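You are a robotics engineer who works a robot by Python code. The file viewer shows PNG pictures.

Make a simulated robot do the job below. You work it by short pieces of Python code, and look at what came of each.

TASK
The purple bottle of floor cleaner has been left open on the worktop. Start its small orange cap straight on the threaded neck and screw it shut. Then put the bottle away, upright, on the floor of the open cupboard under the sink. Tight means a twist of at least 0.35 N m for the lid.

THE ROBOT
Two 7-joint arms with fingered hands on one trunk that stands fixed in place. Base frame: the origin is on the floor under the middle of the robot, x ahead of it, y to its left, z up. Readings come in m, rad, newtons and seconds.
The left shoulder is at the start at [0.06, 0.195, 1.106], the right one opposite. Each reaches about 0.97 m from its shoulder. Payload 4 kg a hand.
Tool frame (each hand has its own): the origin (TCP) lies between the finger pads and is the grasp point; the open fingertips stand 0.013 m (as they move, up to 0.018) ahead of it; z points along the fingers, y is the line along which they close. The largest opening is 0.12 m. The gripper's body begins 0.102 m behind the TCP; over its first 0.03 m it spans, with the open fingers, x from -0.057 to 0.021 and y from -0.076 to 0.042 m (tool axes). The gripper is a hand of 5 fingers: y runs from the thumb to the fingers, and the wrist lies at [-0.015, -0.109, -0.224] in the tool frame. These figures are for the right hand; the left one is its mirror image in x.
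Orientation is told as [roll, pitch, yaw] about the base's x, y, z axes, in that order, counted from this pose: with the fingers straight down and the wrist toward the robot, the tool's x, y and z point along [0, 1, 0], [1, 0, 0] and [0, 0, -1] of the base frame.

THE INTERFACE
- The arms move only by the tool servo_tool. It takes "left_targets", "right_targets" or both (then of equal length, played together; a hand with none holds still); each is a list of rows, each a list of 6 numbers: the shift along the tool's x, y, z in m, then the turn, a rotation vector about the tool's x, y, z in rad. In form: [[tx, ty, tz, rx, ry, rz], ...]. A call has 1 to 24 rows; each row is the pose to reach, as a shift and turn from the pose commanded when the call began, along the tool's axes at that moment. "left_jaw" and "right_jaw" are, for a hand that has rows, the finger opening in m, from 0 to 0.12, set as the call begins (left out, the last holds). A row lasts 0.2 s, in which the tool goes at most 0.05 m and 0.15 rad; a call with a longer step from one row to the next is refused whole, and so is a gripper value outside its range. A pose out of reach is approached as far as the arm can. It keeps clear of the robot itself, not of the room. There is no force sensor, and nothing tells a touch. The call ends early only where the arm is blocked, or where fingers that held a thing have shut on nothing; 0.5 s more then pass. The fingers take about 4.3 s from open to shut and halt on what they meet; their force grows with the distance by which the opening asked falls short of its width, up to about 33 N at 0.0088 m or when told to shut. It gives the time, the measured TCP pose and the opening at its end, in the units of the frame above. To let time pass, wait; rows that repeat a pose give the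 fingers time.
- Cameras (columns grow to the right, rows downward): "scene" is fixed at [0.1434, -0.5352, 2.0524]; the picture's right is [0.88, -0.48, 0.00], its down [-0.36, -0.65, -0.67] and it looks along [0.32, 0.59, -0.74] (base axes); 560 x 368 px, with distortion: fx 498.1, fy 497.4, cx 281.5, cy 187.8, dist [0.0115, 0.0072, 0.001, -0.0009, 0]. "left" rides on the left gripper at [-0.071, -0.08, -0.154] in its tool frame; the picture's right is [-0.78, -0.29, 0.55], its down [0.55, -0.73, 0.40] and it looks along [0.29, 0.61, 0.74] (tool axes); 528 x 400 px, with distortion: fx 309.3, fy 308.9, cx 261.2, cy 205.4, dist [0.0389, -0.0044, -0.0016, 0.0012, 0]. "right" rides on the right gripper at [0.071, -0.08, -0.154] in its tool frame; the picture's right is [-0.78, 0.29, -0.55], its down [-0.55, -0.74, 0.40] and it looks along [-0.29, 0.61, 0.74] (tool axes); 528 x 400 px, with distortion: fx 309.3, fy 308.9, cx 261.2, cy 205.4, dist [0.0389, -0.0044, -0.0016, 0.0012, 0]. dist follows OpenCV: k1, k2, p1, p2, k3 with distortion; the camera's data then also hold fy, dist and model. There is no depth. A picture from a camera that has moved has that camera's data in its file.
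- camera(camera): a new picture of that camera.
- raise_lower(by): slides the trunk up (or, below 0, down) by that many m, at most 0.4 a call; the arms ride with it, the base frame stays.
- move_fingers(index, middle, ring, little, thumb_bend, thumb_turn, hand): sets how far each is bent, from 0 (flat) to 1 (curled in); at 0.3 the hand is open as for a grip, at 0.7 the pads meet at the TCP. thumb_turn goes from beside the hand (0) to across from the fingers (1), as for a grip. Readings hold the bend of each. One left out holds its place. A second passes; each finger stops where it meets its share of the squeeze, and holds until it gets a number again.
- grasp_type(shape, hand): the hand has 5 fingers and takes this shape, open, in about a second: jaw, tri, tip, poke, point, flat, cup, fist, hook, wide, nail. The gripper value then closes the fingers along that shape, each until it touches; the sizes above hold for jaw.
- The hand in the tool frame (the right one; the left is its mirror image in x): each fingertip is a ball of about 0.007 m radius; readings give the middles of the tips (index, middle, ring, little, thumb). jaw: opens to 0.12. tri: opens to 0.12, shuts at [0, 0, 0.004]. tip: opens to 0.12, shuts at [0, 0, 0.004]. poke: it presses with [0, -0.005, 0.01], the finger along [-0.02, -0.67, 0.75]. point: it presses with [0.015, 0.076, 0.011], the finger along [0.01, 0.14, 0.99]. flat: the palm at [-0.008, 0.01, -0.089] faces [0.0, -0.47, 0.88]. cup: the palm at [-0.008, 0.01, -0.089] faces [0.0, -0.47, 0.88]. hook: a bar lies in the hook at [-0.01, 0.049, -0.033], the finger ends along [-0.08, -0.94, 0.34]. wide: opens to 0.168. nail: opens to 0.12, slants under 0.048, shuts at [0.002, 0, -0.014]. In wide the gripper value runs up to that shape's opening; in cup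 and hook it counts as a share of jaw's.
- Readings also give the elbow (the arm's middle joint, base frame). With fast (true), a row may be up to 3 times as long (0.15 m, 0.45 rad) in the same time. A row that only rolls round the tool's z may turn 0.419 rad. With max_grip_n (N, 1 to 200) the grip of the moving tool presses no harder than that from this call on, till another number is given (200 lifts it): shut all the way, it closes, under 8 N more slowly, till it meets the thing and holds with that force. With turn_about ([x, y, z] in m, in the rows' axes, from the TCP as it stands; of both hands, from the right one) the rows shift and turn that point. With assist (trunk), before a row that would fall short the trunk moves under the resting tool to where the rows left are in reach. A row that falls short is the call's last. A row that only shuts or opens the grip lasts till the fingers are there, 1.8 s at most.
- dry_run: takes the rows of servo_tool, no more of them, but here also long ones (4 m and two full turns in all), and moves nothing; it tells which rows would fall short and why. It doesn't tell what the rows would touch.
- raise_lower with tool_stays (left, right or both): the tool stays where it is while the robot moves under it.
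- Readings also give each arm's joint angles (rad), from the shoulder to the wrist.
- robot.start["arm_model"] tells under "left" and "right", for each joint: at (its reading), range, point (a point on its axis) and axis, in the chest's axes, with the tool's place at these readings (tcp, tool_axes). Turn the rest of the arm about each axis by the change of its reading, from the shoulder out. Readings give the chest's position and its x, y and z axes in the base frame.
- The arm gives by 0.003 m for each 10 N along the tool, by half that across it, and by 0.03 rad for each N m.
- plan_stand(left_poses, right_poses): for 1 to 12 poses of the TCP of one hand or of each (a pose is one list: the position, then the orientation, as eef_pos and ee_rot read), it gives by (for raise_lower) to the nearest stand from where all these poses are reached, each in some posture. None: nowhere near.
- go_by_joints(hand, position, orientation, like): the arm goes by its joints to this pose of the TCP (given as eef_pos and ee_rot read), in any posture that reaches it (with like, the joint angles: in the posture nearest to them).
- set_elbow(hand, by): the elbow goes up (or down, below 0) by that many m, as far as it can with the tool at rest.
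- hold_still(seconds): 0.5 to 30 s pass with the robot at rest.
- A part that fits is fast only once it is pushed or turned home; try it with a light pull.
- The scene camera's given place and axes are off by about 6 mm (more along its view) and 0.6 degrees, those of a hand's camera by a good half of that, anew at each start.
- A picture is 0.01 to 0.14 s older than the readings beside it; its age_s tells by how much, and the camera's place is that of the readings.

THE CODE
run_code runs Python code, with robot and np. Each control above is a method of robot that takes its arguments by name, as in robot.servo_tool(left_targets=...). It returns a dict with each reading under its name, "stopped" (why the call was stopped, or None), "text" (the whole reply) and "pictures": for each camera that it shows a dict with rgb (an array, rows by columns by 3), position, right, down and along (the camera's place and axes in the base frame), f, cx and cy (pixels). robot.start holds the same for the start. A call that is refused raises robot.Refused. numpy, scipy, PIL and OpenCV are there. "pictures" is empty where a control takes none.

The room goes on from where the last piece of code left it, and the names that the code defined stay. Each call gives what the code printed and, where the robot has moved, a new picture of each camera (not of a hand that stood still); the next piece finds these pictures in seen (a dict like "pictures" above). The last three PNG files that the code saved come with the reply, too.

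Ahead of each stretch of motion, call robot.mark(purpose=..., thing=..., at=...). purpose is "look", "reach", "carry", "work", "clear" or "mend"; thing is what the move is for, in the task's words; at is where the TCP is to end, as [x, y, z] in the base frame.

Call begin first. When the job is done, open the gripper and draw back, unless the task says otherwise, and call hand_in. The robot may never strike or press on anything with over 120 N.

Request:
begin()

```text
The code runs in /workdir/runs/start0.
time: 0.0
left_eef_pos: [0.324, 0.257, 1.3463]
left_ee_rot: [0.001, 0.0, 0.0]
left_width: 0.1199
left_shape: jaw
left_bend: [0.3, 0.3, 0.3, 0.3, 0.3, 0.97]
left_fingertips: [[-0.006, 0.0672, 0.0049], [0.0105, 0.0671, 0.005], [0.0283, 0.0684, -0.0003], [0.0433, 0.0691, -0.0184], [0.0001, -0.0669, 0.0016]]
left_joint angles: [0.19, -0.62, 0.454, 1.861, -0.187, 1.274, 0.148]
left_elbow: [-0.1125, 0.2536, 1.4119]
right_eef_pos: [0.4818, -0.0757, 1.2798]
right_ee_rot: [0.0, 0.0, -0.001]
right_width: 0.1194
right_shape: jaw
right_bend: [0.3, 0.3, 0.3, 0.3, 0.3, 0.97]
right_fingertips: [[0.0061, 0.0672, 0.0053], [-0.0111, 0.067, 0.0043], [-0.0286, 0.0676, 0.0002], [-0.0429, 0.0685, -0.0176], [-0.0002, -0.0674, 0.0018]]
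right_joint angles: [-0.654, -0.033, 0.105, 1.874, -0.747, 1.117, 0.92]
right_elbow: [0.0777, -0.2972, 1.4432]
trunk travel left (down, up): [-0.528, 0.062]
chest position: [0.0008, -0.0001, 1.1061]
chest axes: [[1.0, -0.0002, -0.0004], [0.0002, 1.0, -0.0002], [0.0004, 0.0002, 1.0]]
at 0 s; pictures: scene, right, left
```

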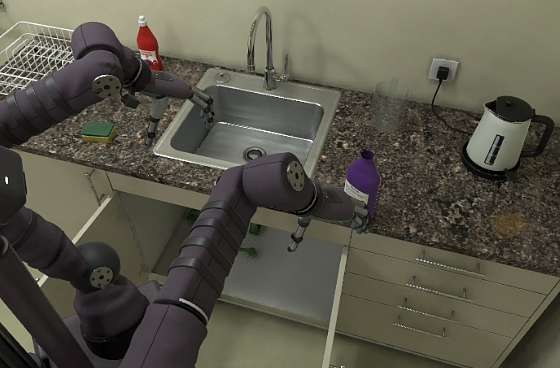

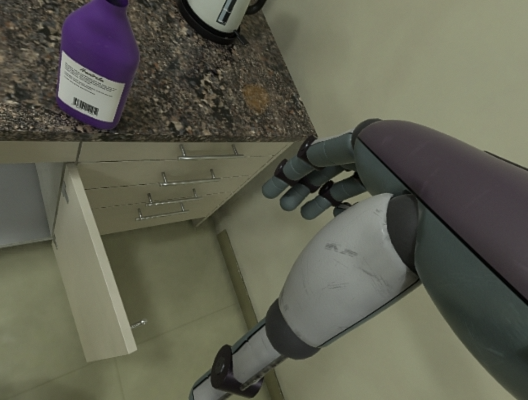

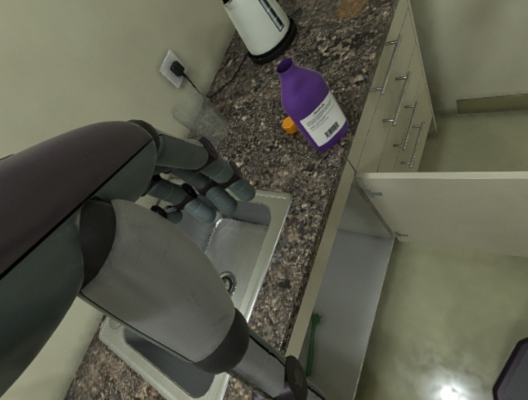

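```python
import cv2, json
from PIL import Image
S=robot.start
print(S.keys())
for k,p in S['pictures'].items():
    print(k,{a:(b if a!='rgb' else b.shape) for a,b in p.items()})
    Image.fromarray(p['rgb']).resize((p['rgb'].shape[1]*3,p['rgb'].shape[0]*3),Image.LANCZOS).save(f's_{k}.png')
print(json.dumps(S['arm_model']))
print(S['text'])
```

```text
dict_keys(['stopped', 'text', 'time', 'left_eef_pos', 'left_ee_rot', 'left_width', 'left_shape', 'left_bend', 'left_fingertips', 'left_joint angles', 'left_elbow', 'right_eef_pos', 'right_ee_rot', 'right_width', 'right_shape', 'right_bend', 'right_fingertips', 'right_joint angles', 'right_elbow', 'trunk travel left (down, up)', 'chest position', 'chest axes', 'pictures', 'arm_model'])
scene {'position': array([ 0.1434, -0.5352,  2.0524]), 'right': array([ 0.8765, -0.4813,  0.    ]), 'down': array([-0.3555, -0.6474, -0.6742]), 'along': array([ 0.3245,  0.5909, -0.7386]), 'f': 498.1, 'cx': 281.5, 'cy': 187.8, 'fy': 497.4, 'dist': array([ 0.0115,  0.0072,  0.001 , -0.0009,  0.    ]), 'model': 'radial', 'age_s': 0.102, 'rgb': (368, 560, 3)}
right {'position': array([ 0.4022, -0.004 ,  1.4341]), 'right': array([ 0.2911, -0.7852,  0.5465]), 'down': array([-0.735 , -0.5492, -0.3976]), 'along': array([ 0.6124, -0.286 , -0.7371]), 'f': 309.3, 'cx': 261.2, 'cy': 205.4, 'fy': 308.9, 'dist': array([ 0.0389, -0.0044, -0.0016,  0.0012,  0.    ]), 'model': 'radial', 'age_s': 0.042, 'rgb': (400, 528, 3)}
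left {'position': array([0.2443, 0.1865, 1.5018]), 'right': array([-0.2912, -0.7847, -0.5471]), 'down': array([-0.7351,  0.5496, -0.397 ]), 'along': array([ 0.6123,  0.2865, -0.7368]), 'f': 309.3, 'cx': 261.2, 'cy': 205.4, 'fy': 308.9, 'dist': array([ 0.0389, -0.0044, -0.0016,  0.0012,  0.    ]), 'model': 'radial', 'age_s': 0.028, 'rgb': (400, 528, 3)}
{"left": {"at": [0.19007, -0.61924, 0.45326, 1.86104, -0.18727, 1.27426, 0.14835], "range": [[-2.25147, 2.25147], [-1.46608, 2.05949], [-2.56563, 2.56563], [0.03491, 2.56563], [-2.86234, 2.86234], [-2.00713, 2.00713], [-3.00197, 3.00197]], "point": [[0.0597, 0.1375, -0.1558], [0.0596, 0.1944, 0.0003], [-0.0007, 0.213, 0.0851], [-0.1111, 0.2529, 0.3053], [-0.0177, 0.2422, 0.3786], [0.214, 0.2723, 0.4653], [0.2561, 0.2723, 0.4094]], "axis": [[-0.0003, 0.3427, 0.9395], [-0.1888, 0.9225, -0.3366], [0.5703, -0.1761, -0.8024], [0.1804, 0.9798, -0.0868], [-0.9311, 0.1417, -0.3362], [0.1182, 0.989, 0.0894], [-0.6021, -0.0002, 0.7984]], "slides": [false, false, false, false, false, false, false], "tcp": [0.3226, 0.2573, 0.2416], "tool_axes": [[0.0002, 1.0, 0.0004], [1.0, -0.0002, 0.0003], [0.0003, 0.0004, -1.0]]}, "right": {"at": [-0.6552, -0.03403, 0.10489, 1.87396, -0.7463, 1.11649, 0.91892], "range": [[-2.25147, 2.25147], [-1.46608, 2.05949], [-2.56563, 2.56563], [0.03491, 2.56563], [-2.86234, 2.86234], [-2.00713, 2.00713], [-3.00197, 3.00197]], "point": [[0.0597, -0.1378, -0.1558], [0.0596, -0.1948, 0.0003], [0.0567, -0.2331, 0.0987], [0.0773, -0.2986, 0.3386], [0.1636, -0.2236, 0.3726], [0.373, -0.0911, 0.3983], [0.4151, -0.091, 0.3424]], "axis": [[0.0003, 0.3431, -0.9393], [-0.6095, 0.7448, 0.2718], [-0.0273, -0.3623, 0.9317], [-0.6891, 0.682, 0.2451], [0.6993, 0.7145, -0.0222], [-0.6351, 0.6067, -0.4781], [0.6018, 0.0006, -0.7987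]], "slides": [false, false, false, false, false, false, false], "tcp": [0.4816, -0.0759, 0.1746], "tool_axes": [[-0.0002, 1.0, 0.0005], [1.0, 0.0002, -0.0001], [-0.0001, 0.0005, -1.0]]}}
time: 0.0
left_eef_pos: [0.324, 0.257, 1.3463]
left_ee_rot: [0.001, 0.0, 0.0]
left_width: 0.1199
left_shape: jaw
left_bend: [0.3, 0.3, 0.3, 0.3, 0.3, 0.97]
left_fingertips: [[-0.006, 0.0672, 0.0049], [0.0105, 0.0671, 0.005], [0.0283, 0.0684, -0.0003], [0.0433, 0.0691, -0.0184], [0.0001, -0.0669, 0.0016]]
left_joint angles: [0.19, -0.62, 0.454, 1.861, -0.187, 1.274, 0.148]
left_elbow: [-0.1125, 0.2536, 1.4119]
right_eef_pos: [0.4818, -0.0757, 1.2798]
right_ee_rot: [0.0, 0.0, -0.001]
right_width: 0.1194
right_shape: jaw
right_bend: [0.3, 0.3, 0.3, 0.3, 0.3, 0.97]
right_fingertips: [[0.0061, 0.0672, 0.0053], [-0.0111, 0.067, 0.0043], [-0.0286, 0.0676, 0.0002], [-0.0429, 0.0685, -0.0176], [-0.0002, -0.0674, 0.0018]]
right_joint angles: [-0.654, -0.033, 0.105, 1.874, -0.747, 1.117, 0.92]
right_elbow: [0.0777, -0.2972, 1.4432]
trunk travel left (down, up): [-0.528, 0.062]
chest position: [0.0008, -0.0001, 1.1061]
chest axes: [[1.0, -0.0002, -0.0004], [0.0002, 1.0, -0.0002], [0.0004, 0.0002, 1.0]]
at 0 s; pictures: s_scene.png, s_right.png, s_left.png
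```

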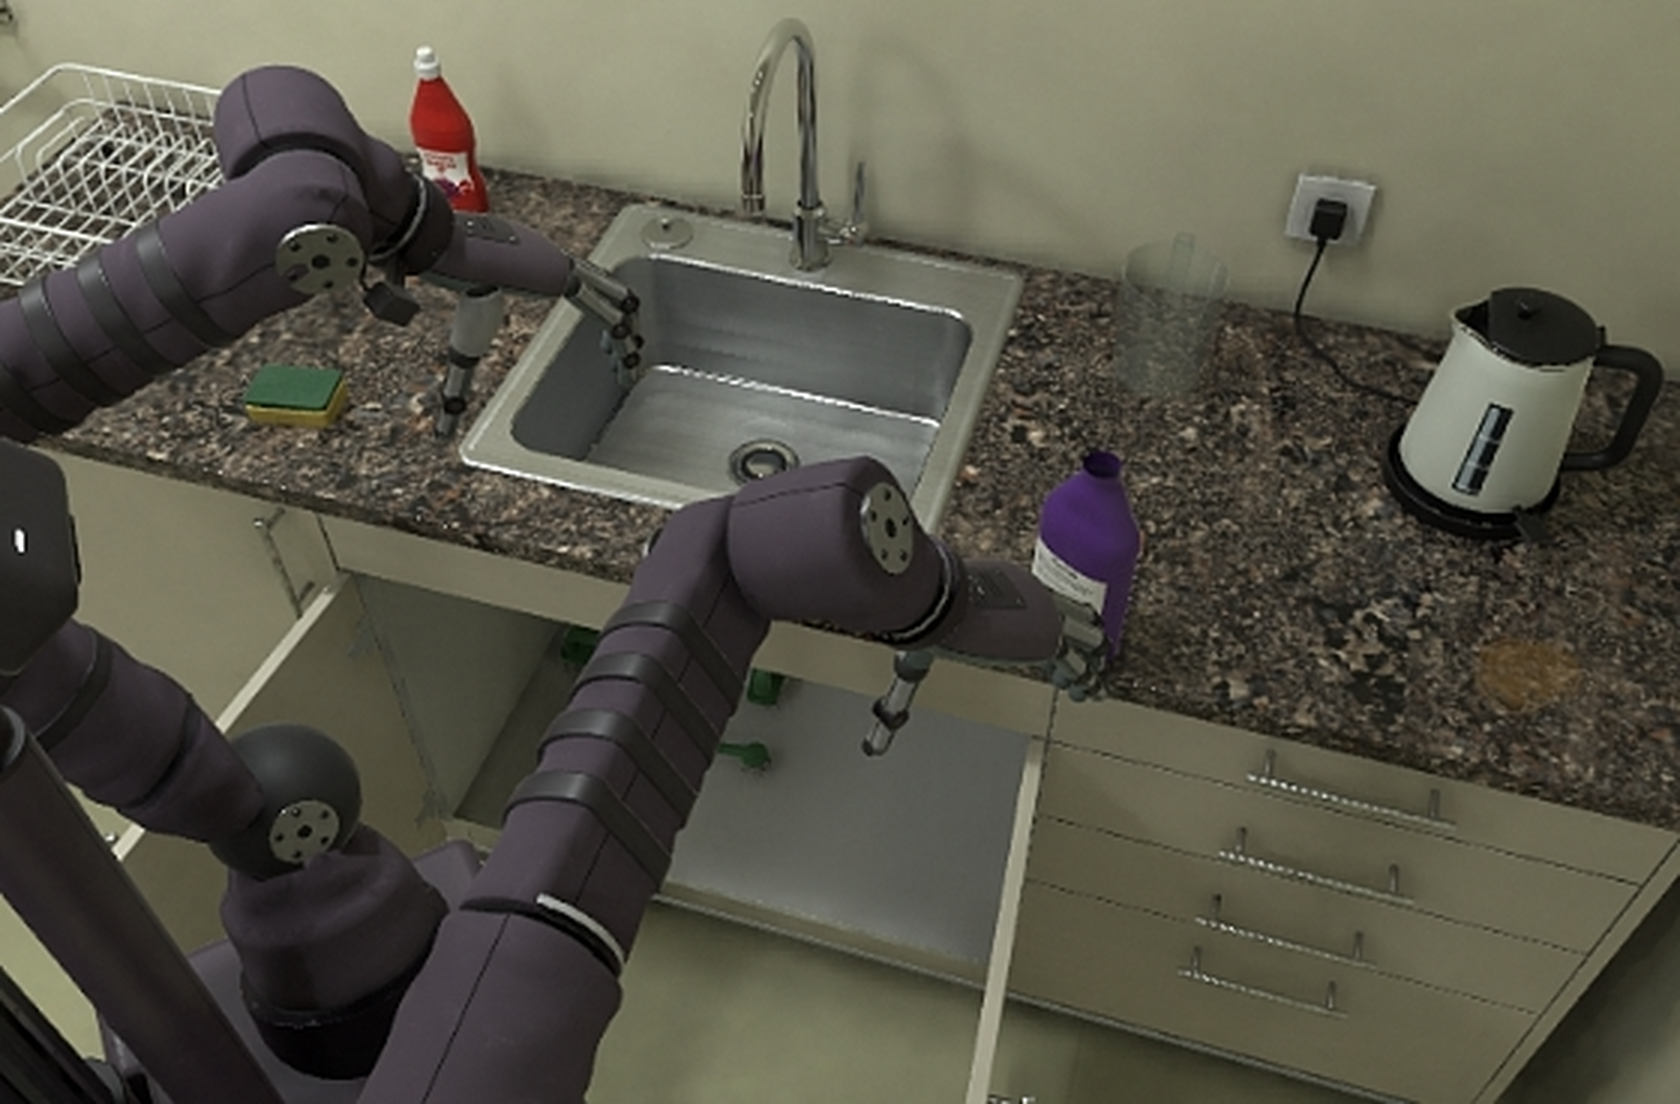

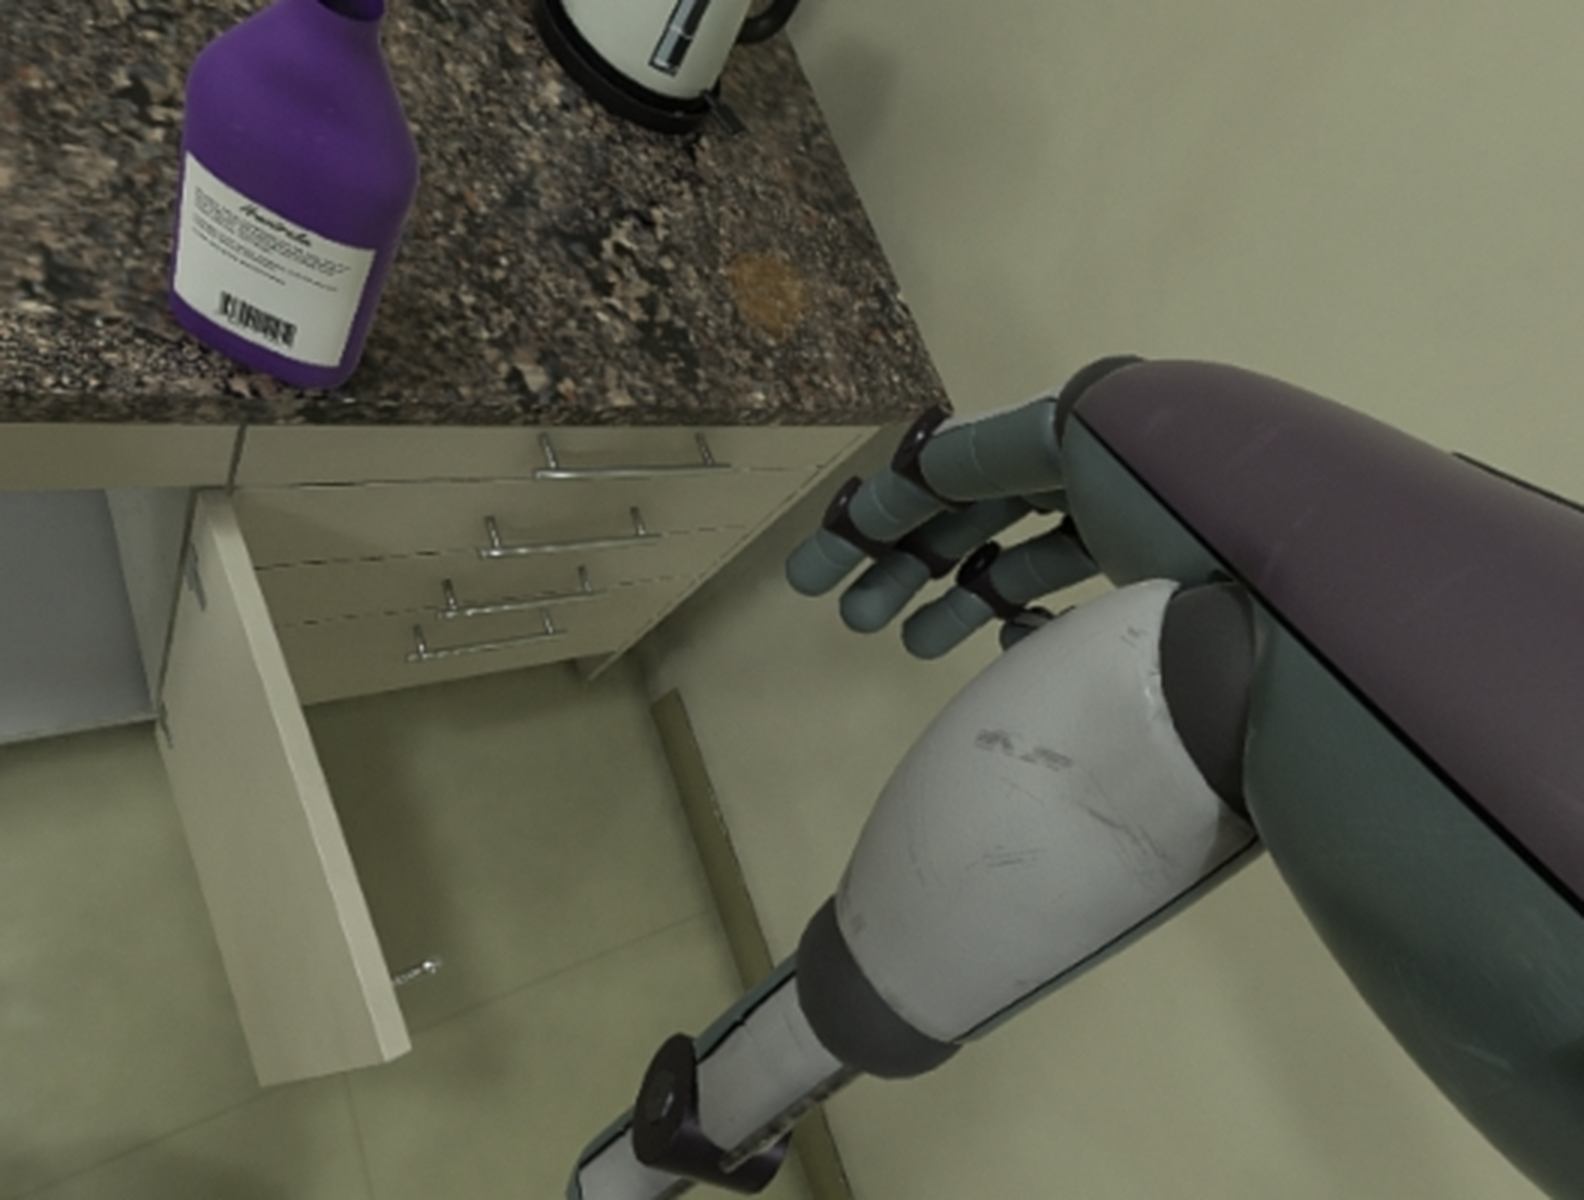

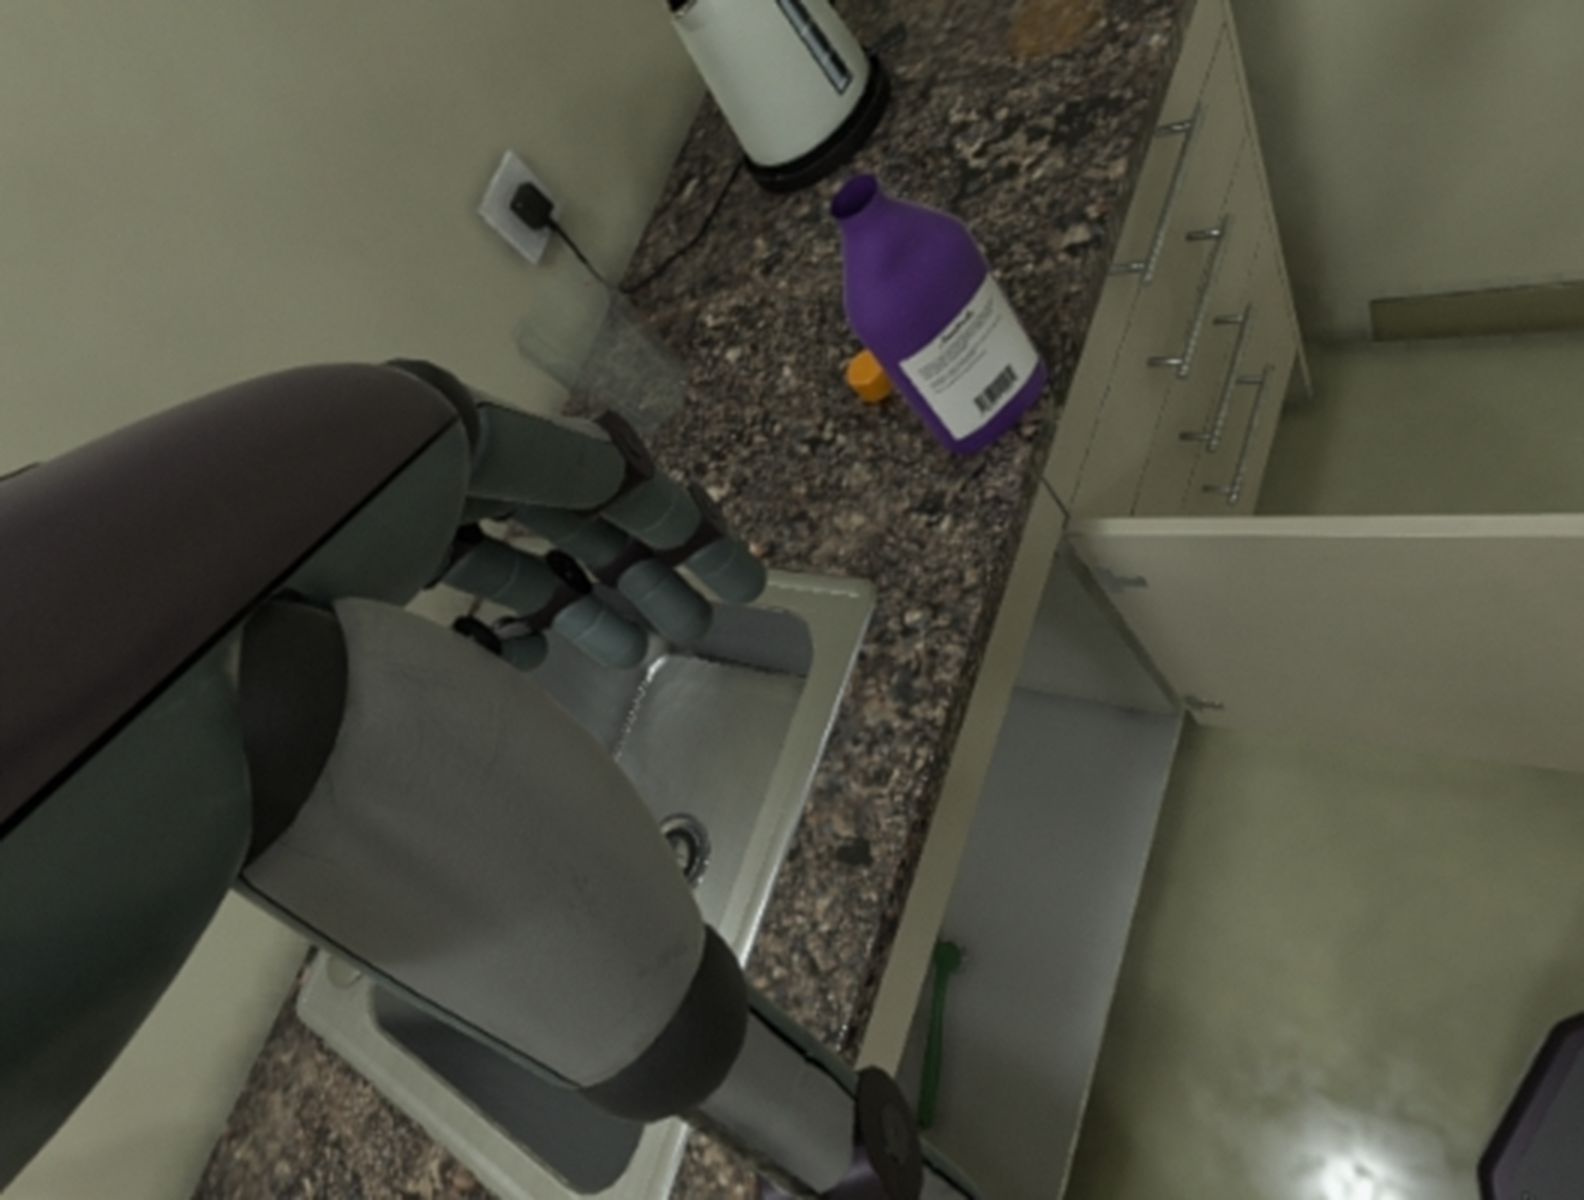

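```python
from scipy.spatial.transform import Rotation as Rot
from scipy.optimize import least_squares
from PIL import ImageDraw
np.set_printoptions(precision=4,suppress=True,linewidth=160)
def Kd(p):
    return np.array([[p['f'],0,p['cx']],[0,p.get('fy',p['f']),p['cy']],[0,0,1.]]),np.array(p.get('dist',np.zeros(5)),float)
def Rc(p):
    M=np.array([p['right'],p['down'],p['along']],float).T
    u,s,vt=np.linalg.svd(M); return u@vt
def ray(p,u,v):
    K,d=Kd(p)
    x=cv2.undistortPoints(np.array([[[u,v]]],float),K,d)[0,0]
    r=Rc(p)@np.array([x[0],x[1],1.]); return np.array(p['position'],float),r/np.linalg.norm(r)
def proj(p,X):
    X=np.atleast_2d(np.array(X,float)); K,d=Kd(p)
    Xc=(X-np.array(p['position']))@Rc(p)
    return cv2.projectPoints(Xc,np.zeros(3),np.zeros(3),K,d)[0][:,0]
def onplane(p,u,v,val,ax=2):
    o,r=ray(p,u,v); return o+r*(val-o[ax])/r[ax]
def tri(*obs):
    A=np.zeros((3,3));b=np.zeros(3);rs=[]
    for p,u,v in obs:
        o,r=ray(p,u,v);M=np.eye(3)-np.outer(r,r);A+=M;b+=M@o;rs.append((o,M))
    X=np.linalg.solve(A,b); return X,[round(float(np.linalg.norm(M@(X-o))),4) for o,M in rs]
def zoom(p,box,name,s=8,pts=None,lines=None,gain=1.0,step=10,gamma=1.0):
    x0,y0,x1,y1=box
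    a=np.clip(255*(p['rgb'].astype(float)/255*gain)**gamma,0,255).astype(np.uint8)
    im=Image.fromarray(a).crop(box).resize(((x1-x0)*s,(y1-y0)*s),Image.BICUBIC)
    d=ImageDraw.Draw(im)
    T=lambda u,v:((u-x0+.5)*s,(v-y0+.5)*s)
    for x in range((x0//step+1)*step,x1,step):
        d.line([T(x,y0-.5),T(x,y0+8/s)],fill=(255,255,0)); d.text((T(x,y0)[0]+2,8),str(x),fill=(255,255,0))
    for y in range((y0//step+1)*step,y1,step):
        d.line([T(x0-.5,y),T(x0+8/s,y)],fill=(255,255,0)); d.text((10,T(x0,y)[1]-5),str(y),fill=(255,255,0))
    if pts is not None:
        for u,v in pts:
            a,b=T(u,v); d.ellipse([a-2,b-2,a+2,b+2],fill=(0,255,0))
    if lines is not None:
        for L in lines: d.line([T(*q) for q in L],fill=(0,255,255))
    im.save(name)
P0=S['pictures']
zoom(P0['scene'],(320,135,410,245),'z1.png',10,gamma=.75)
zoom(P0['left'],(260,45,370,165),'z2.png',10,gamma=.75)
zoom(P0['right'],(40,0,160,150),'z3.png',8,gamma=.75)
```

```text
at 0 s; pictures: z1.png, z2.png, z3.png
```

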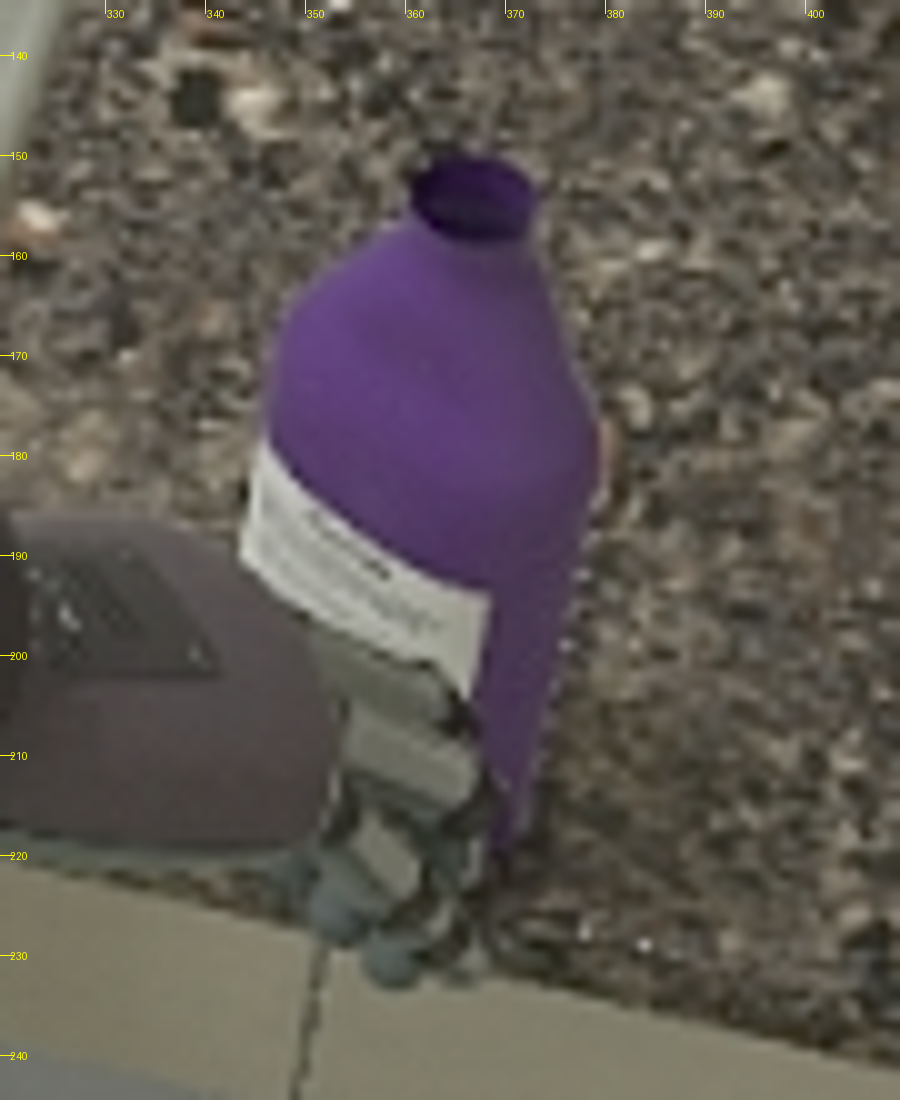

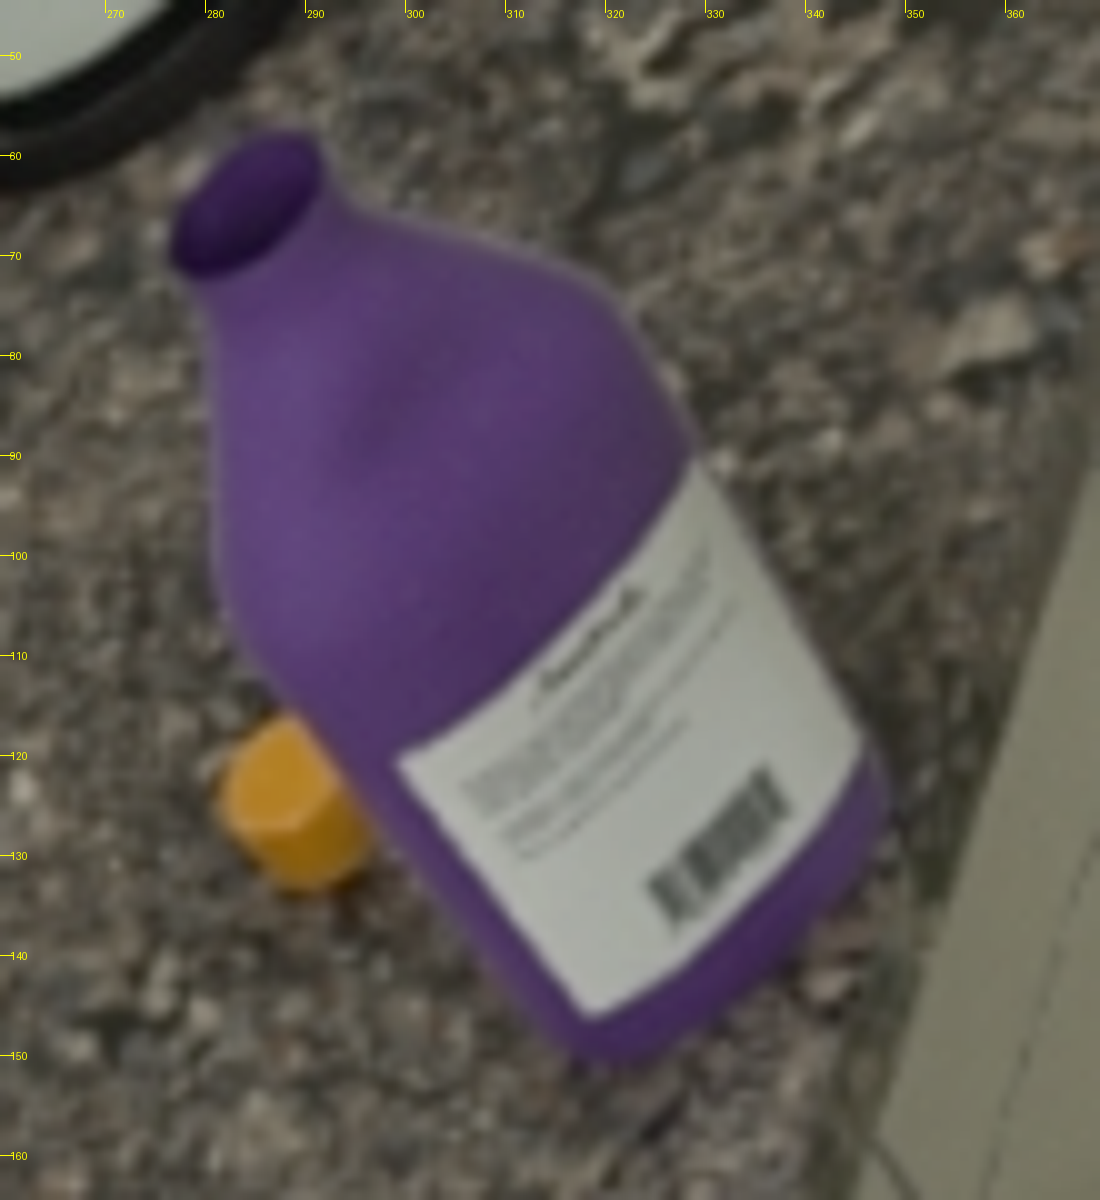

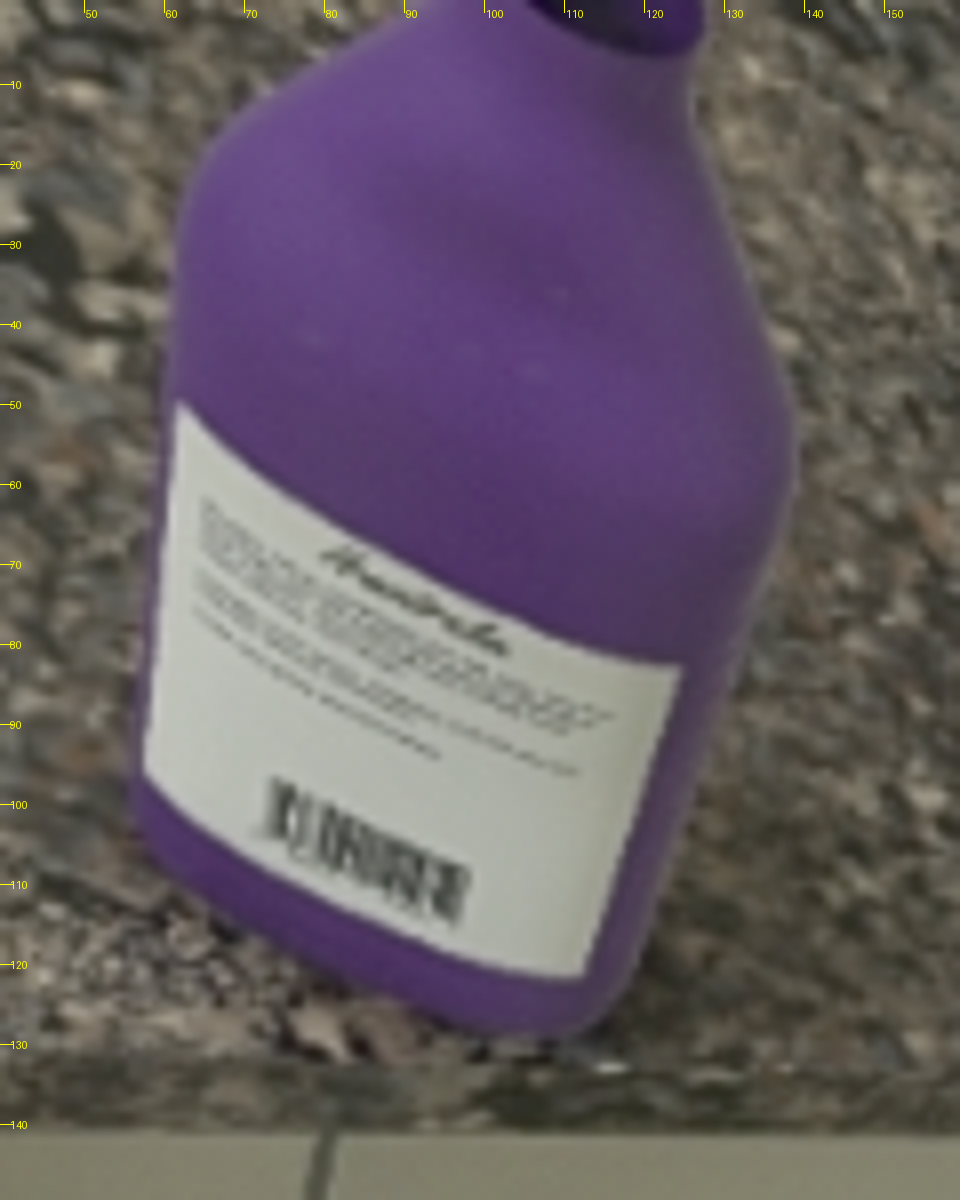

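```python
sc,L0,R0=P0['scene'],P0['left'],P0['right']
print('mouth',tri((sc,366.7,154.2),(L0,284.1,64.9)))
print('label TL',tri((sc,346.2,178.7),(L0,299,120.6),(R0,61.7,49.5)))
print('label BL',tri((L0,318.5,146.5),(R0,57.3,95.6)))
print('label TR',tri((sc,368.5,194),(R0,124.6,82.6)))
print('barcode c',tri((L0,331.2,129.5),(R0,85.3,105.7)))
print('seam under top',tri((sc,351.8,229),(L0,347,158.5),(R0,80.3,141)))
f=lambda a,b:((a+.5)/3-.5,(b+.5)/3-.5)
print('stain',tri((sc,*f(1528,675)),(R0,*f(765,292)),(L0,*f(1057,20))))
print('cup floor right front',tri((R0,*f(155,712)),(L0,*f(1180,712))))
print('brush head',tri((sc,*f(756,755)),(L0,*f(947,957))))
print('drain',tri((sc,*f(763,462)),(L0,*f(678,850))))
zoom(sc,(90,170,370,368),'z1.png',5,gamma=.6,step=20)
zoom(L0,(270,130,528,400),'z2.png',5,gamma=.6,step=20)
zoom(R0,(0,120,250,380),'z3.png',5,gamma=.6,step=20)
```

```text
mouth (array([0.7864, 0.1774, 1.1537]), [0.0034, 0.0034])
label TL (array([0.7599, 0.2137, 1.0398]), [0.0042, 0.001, 0.005])
label BL (array([0.7599, 0.2135, 0.9359]), [0.002, 0.002])
label TR (array([0.7722, 0.1281, 1.05  ]), [0.0064, 0.0064])
barcode c (array([0.76  , 0.1684, 0.9568]), [0.0024, 0.0024])
seam under top (array([0.7748, 0.1761, 0.8316]), [0.0124, 0.008, 0.0063])
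stain (array([ 1.1447, -0.071 ,  0.9158]), [0.004, 0.0055, 0.0025])
cup floor right front (array([0.7786, 0.1982, 0.1922]), [0.0043, 0.0043])
brush head (array([0.631 , 0.6393, 0.2452]), [0.0089, 0.0089])
drain (array([0.6904, 0.6804, 0.7709]), [0.0098, 0.0098])
at 0 s; pictures: z1.png, z2.png, z3.png
```

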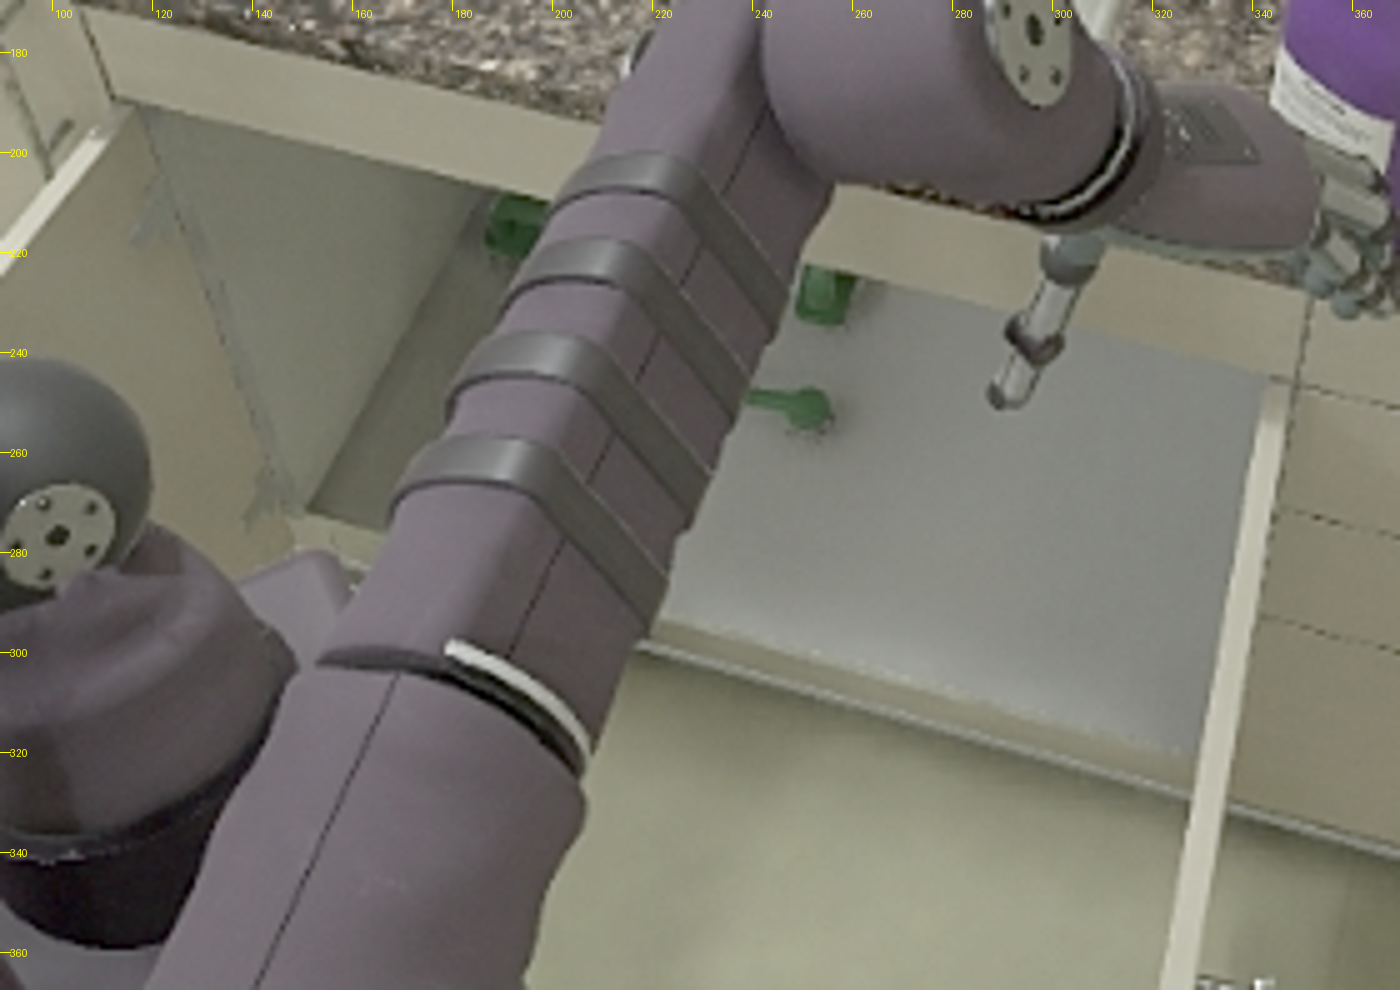

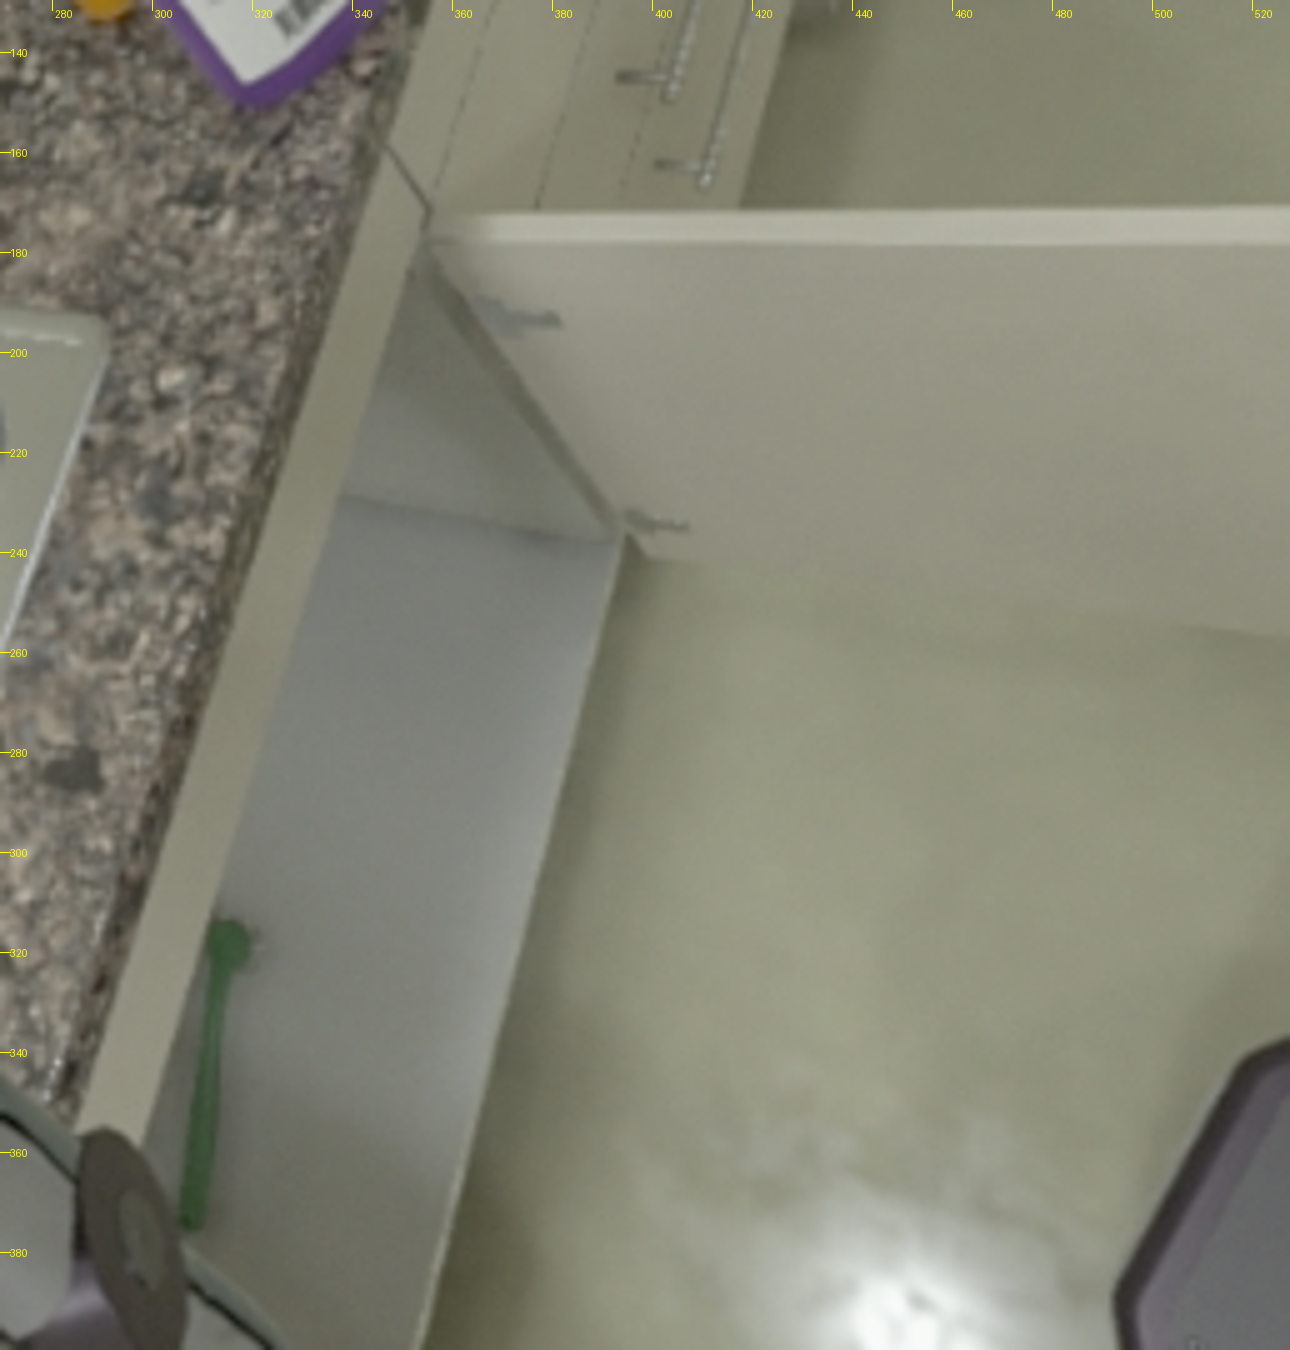

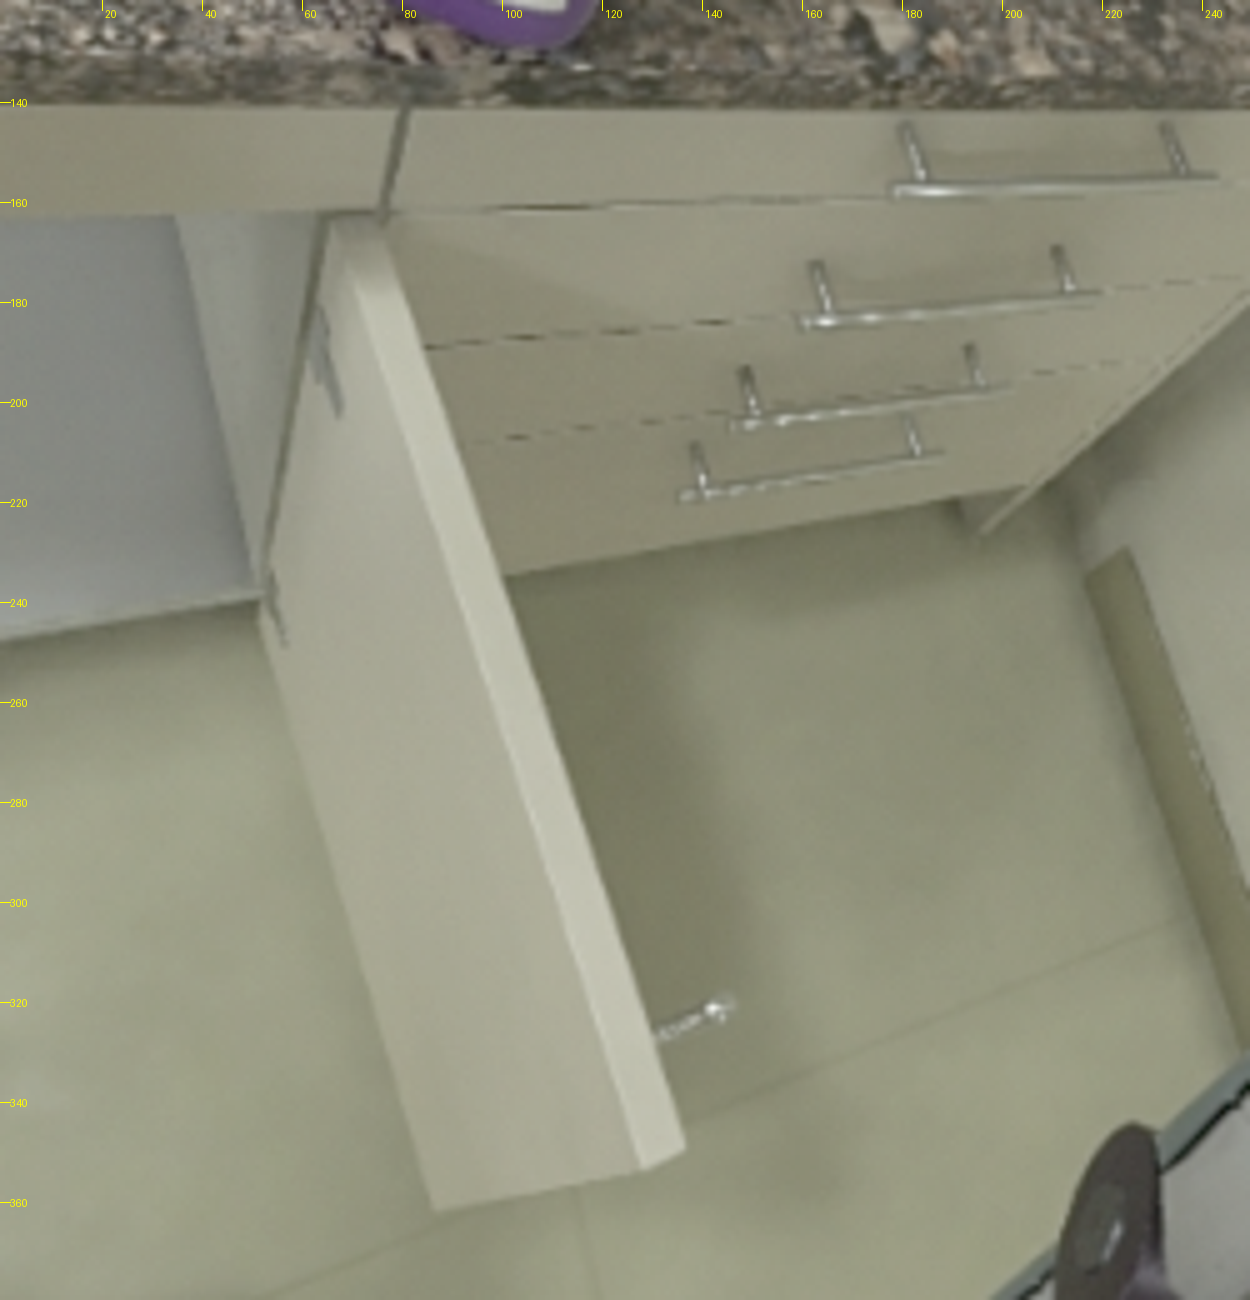

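```python
def ortho(p,z,xr,yr,res=0.002):
    xs=np.arange(xr[1],xr[0],-res); ys=np.arange(yr[1],yr[0],-res)
    X,Y=np.meshgrid(xs,ys,indexing='ij')
    Pts=np.stack([X.ravel(),Y.ravel(),np.full(X.size,z)],1)
    Xc=(Pts-np.array(p['position']))@Rc(p)
    K,d=Kd(p); x=Xc[:,0]/Xc[:,2]; y=Xc[:,1]/Xc[:,2]; r2=x*x+y*y
    k=1+d[0]*r2+d[1]*r2*r2
    u=K[0,0]*(x*k+2*d[2]*x*y+d[3]*(r2+2*x*x))+K[0,2]; v=K[1,1]*(y*k+d[2]*(r2+2*y*y)+2*d[3]*x*y)+K[1,2]
    bad=(Xc[:,2]<0.01)|(r2>2); u[bad]=-10
    return cv2.remap(p['rgb'],u.reshape(X.shape).astype(np.float32),v.reshape(X.shape).astype(np.float32),cv2.INTER_CUBIC)
def ortho_save(p,z,xr,yr,name,res=0.002,gamma=.75):
    a=ortho(p,z,xr,yr,res); a=(255*(a/255.)**gamma).astype(np.uint8)
    im=Image.fromarray(a); d=ImageDraw.Draw(im)
    for x in np.arange(np.ceil(xr[0]*10)/10,xr[1],.1):
        d.text((0,(xr[1]-x)/res),'x%.1f'%x,fill=(255,255,0))
        for y in np.arange(np.ceil(yr[0]*10)/10,yr[1],.1):
            c,r=(yr[1]-y)/res,(xr[1]-x)/res
            d.line([c-3,r,c+3,r],fill=(0,255,255)); d.line([c,r-3,c,r+3],fill=(0,255,255))
            d.text((c,0),'y%.1f'%y,fill=(255,255,0))
    im.save(name)
for n,p in (('z1',sc),('z2',L0),('z3',R0)):
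    ortho_save(p,0.915,(-0.1,1.6),(-0.5,1.3),n+'.png',0.0016)
```

```text
at 0 s; pictures: z1.png, z2.png, z3.png
```

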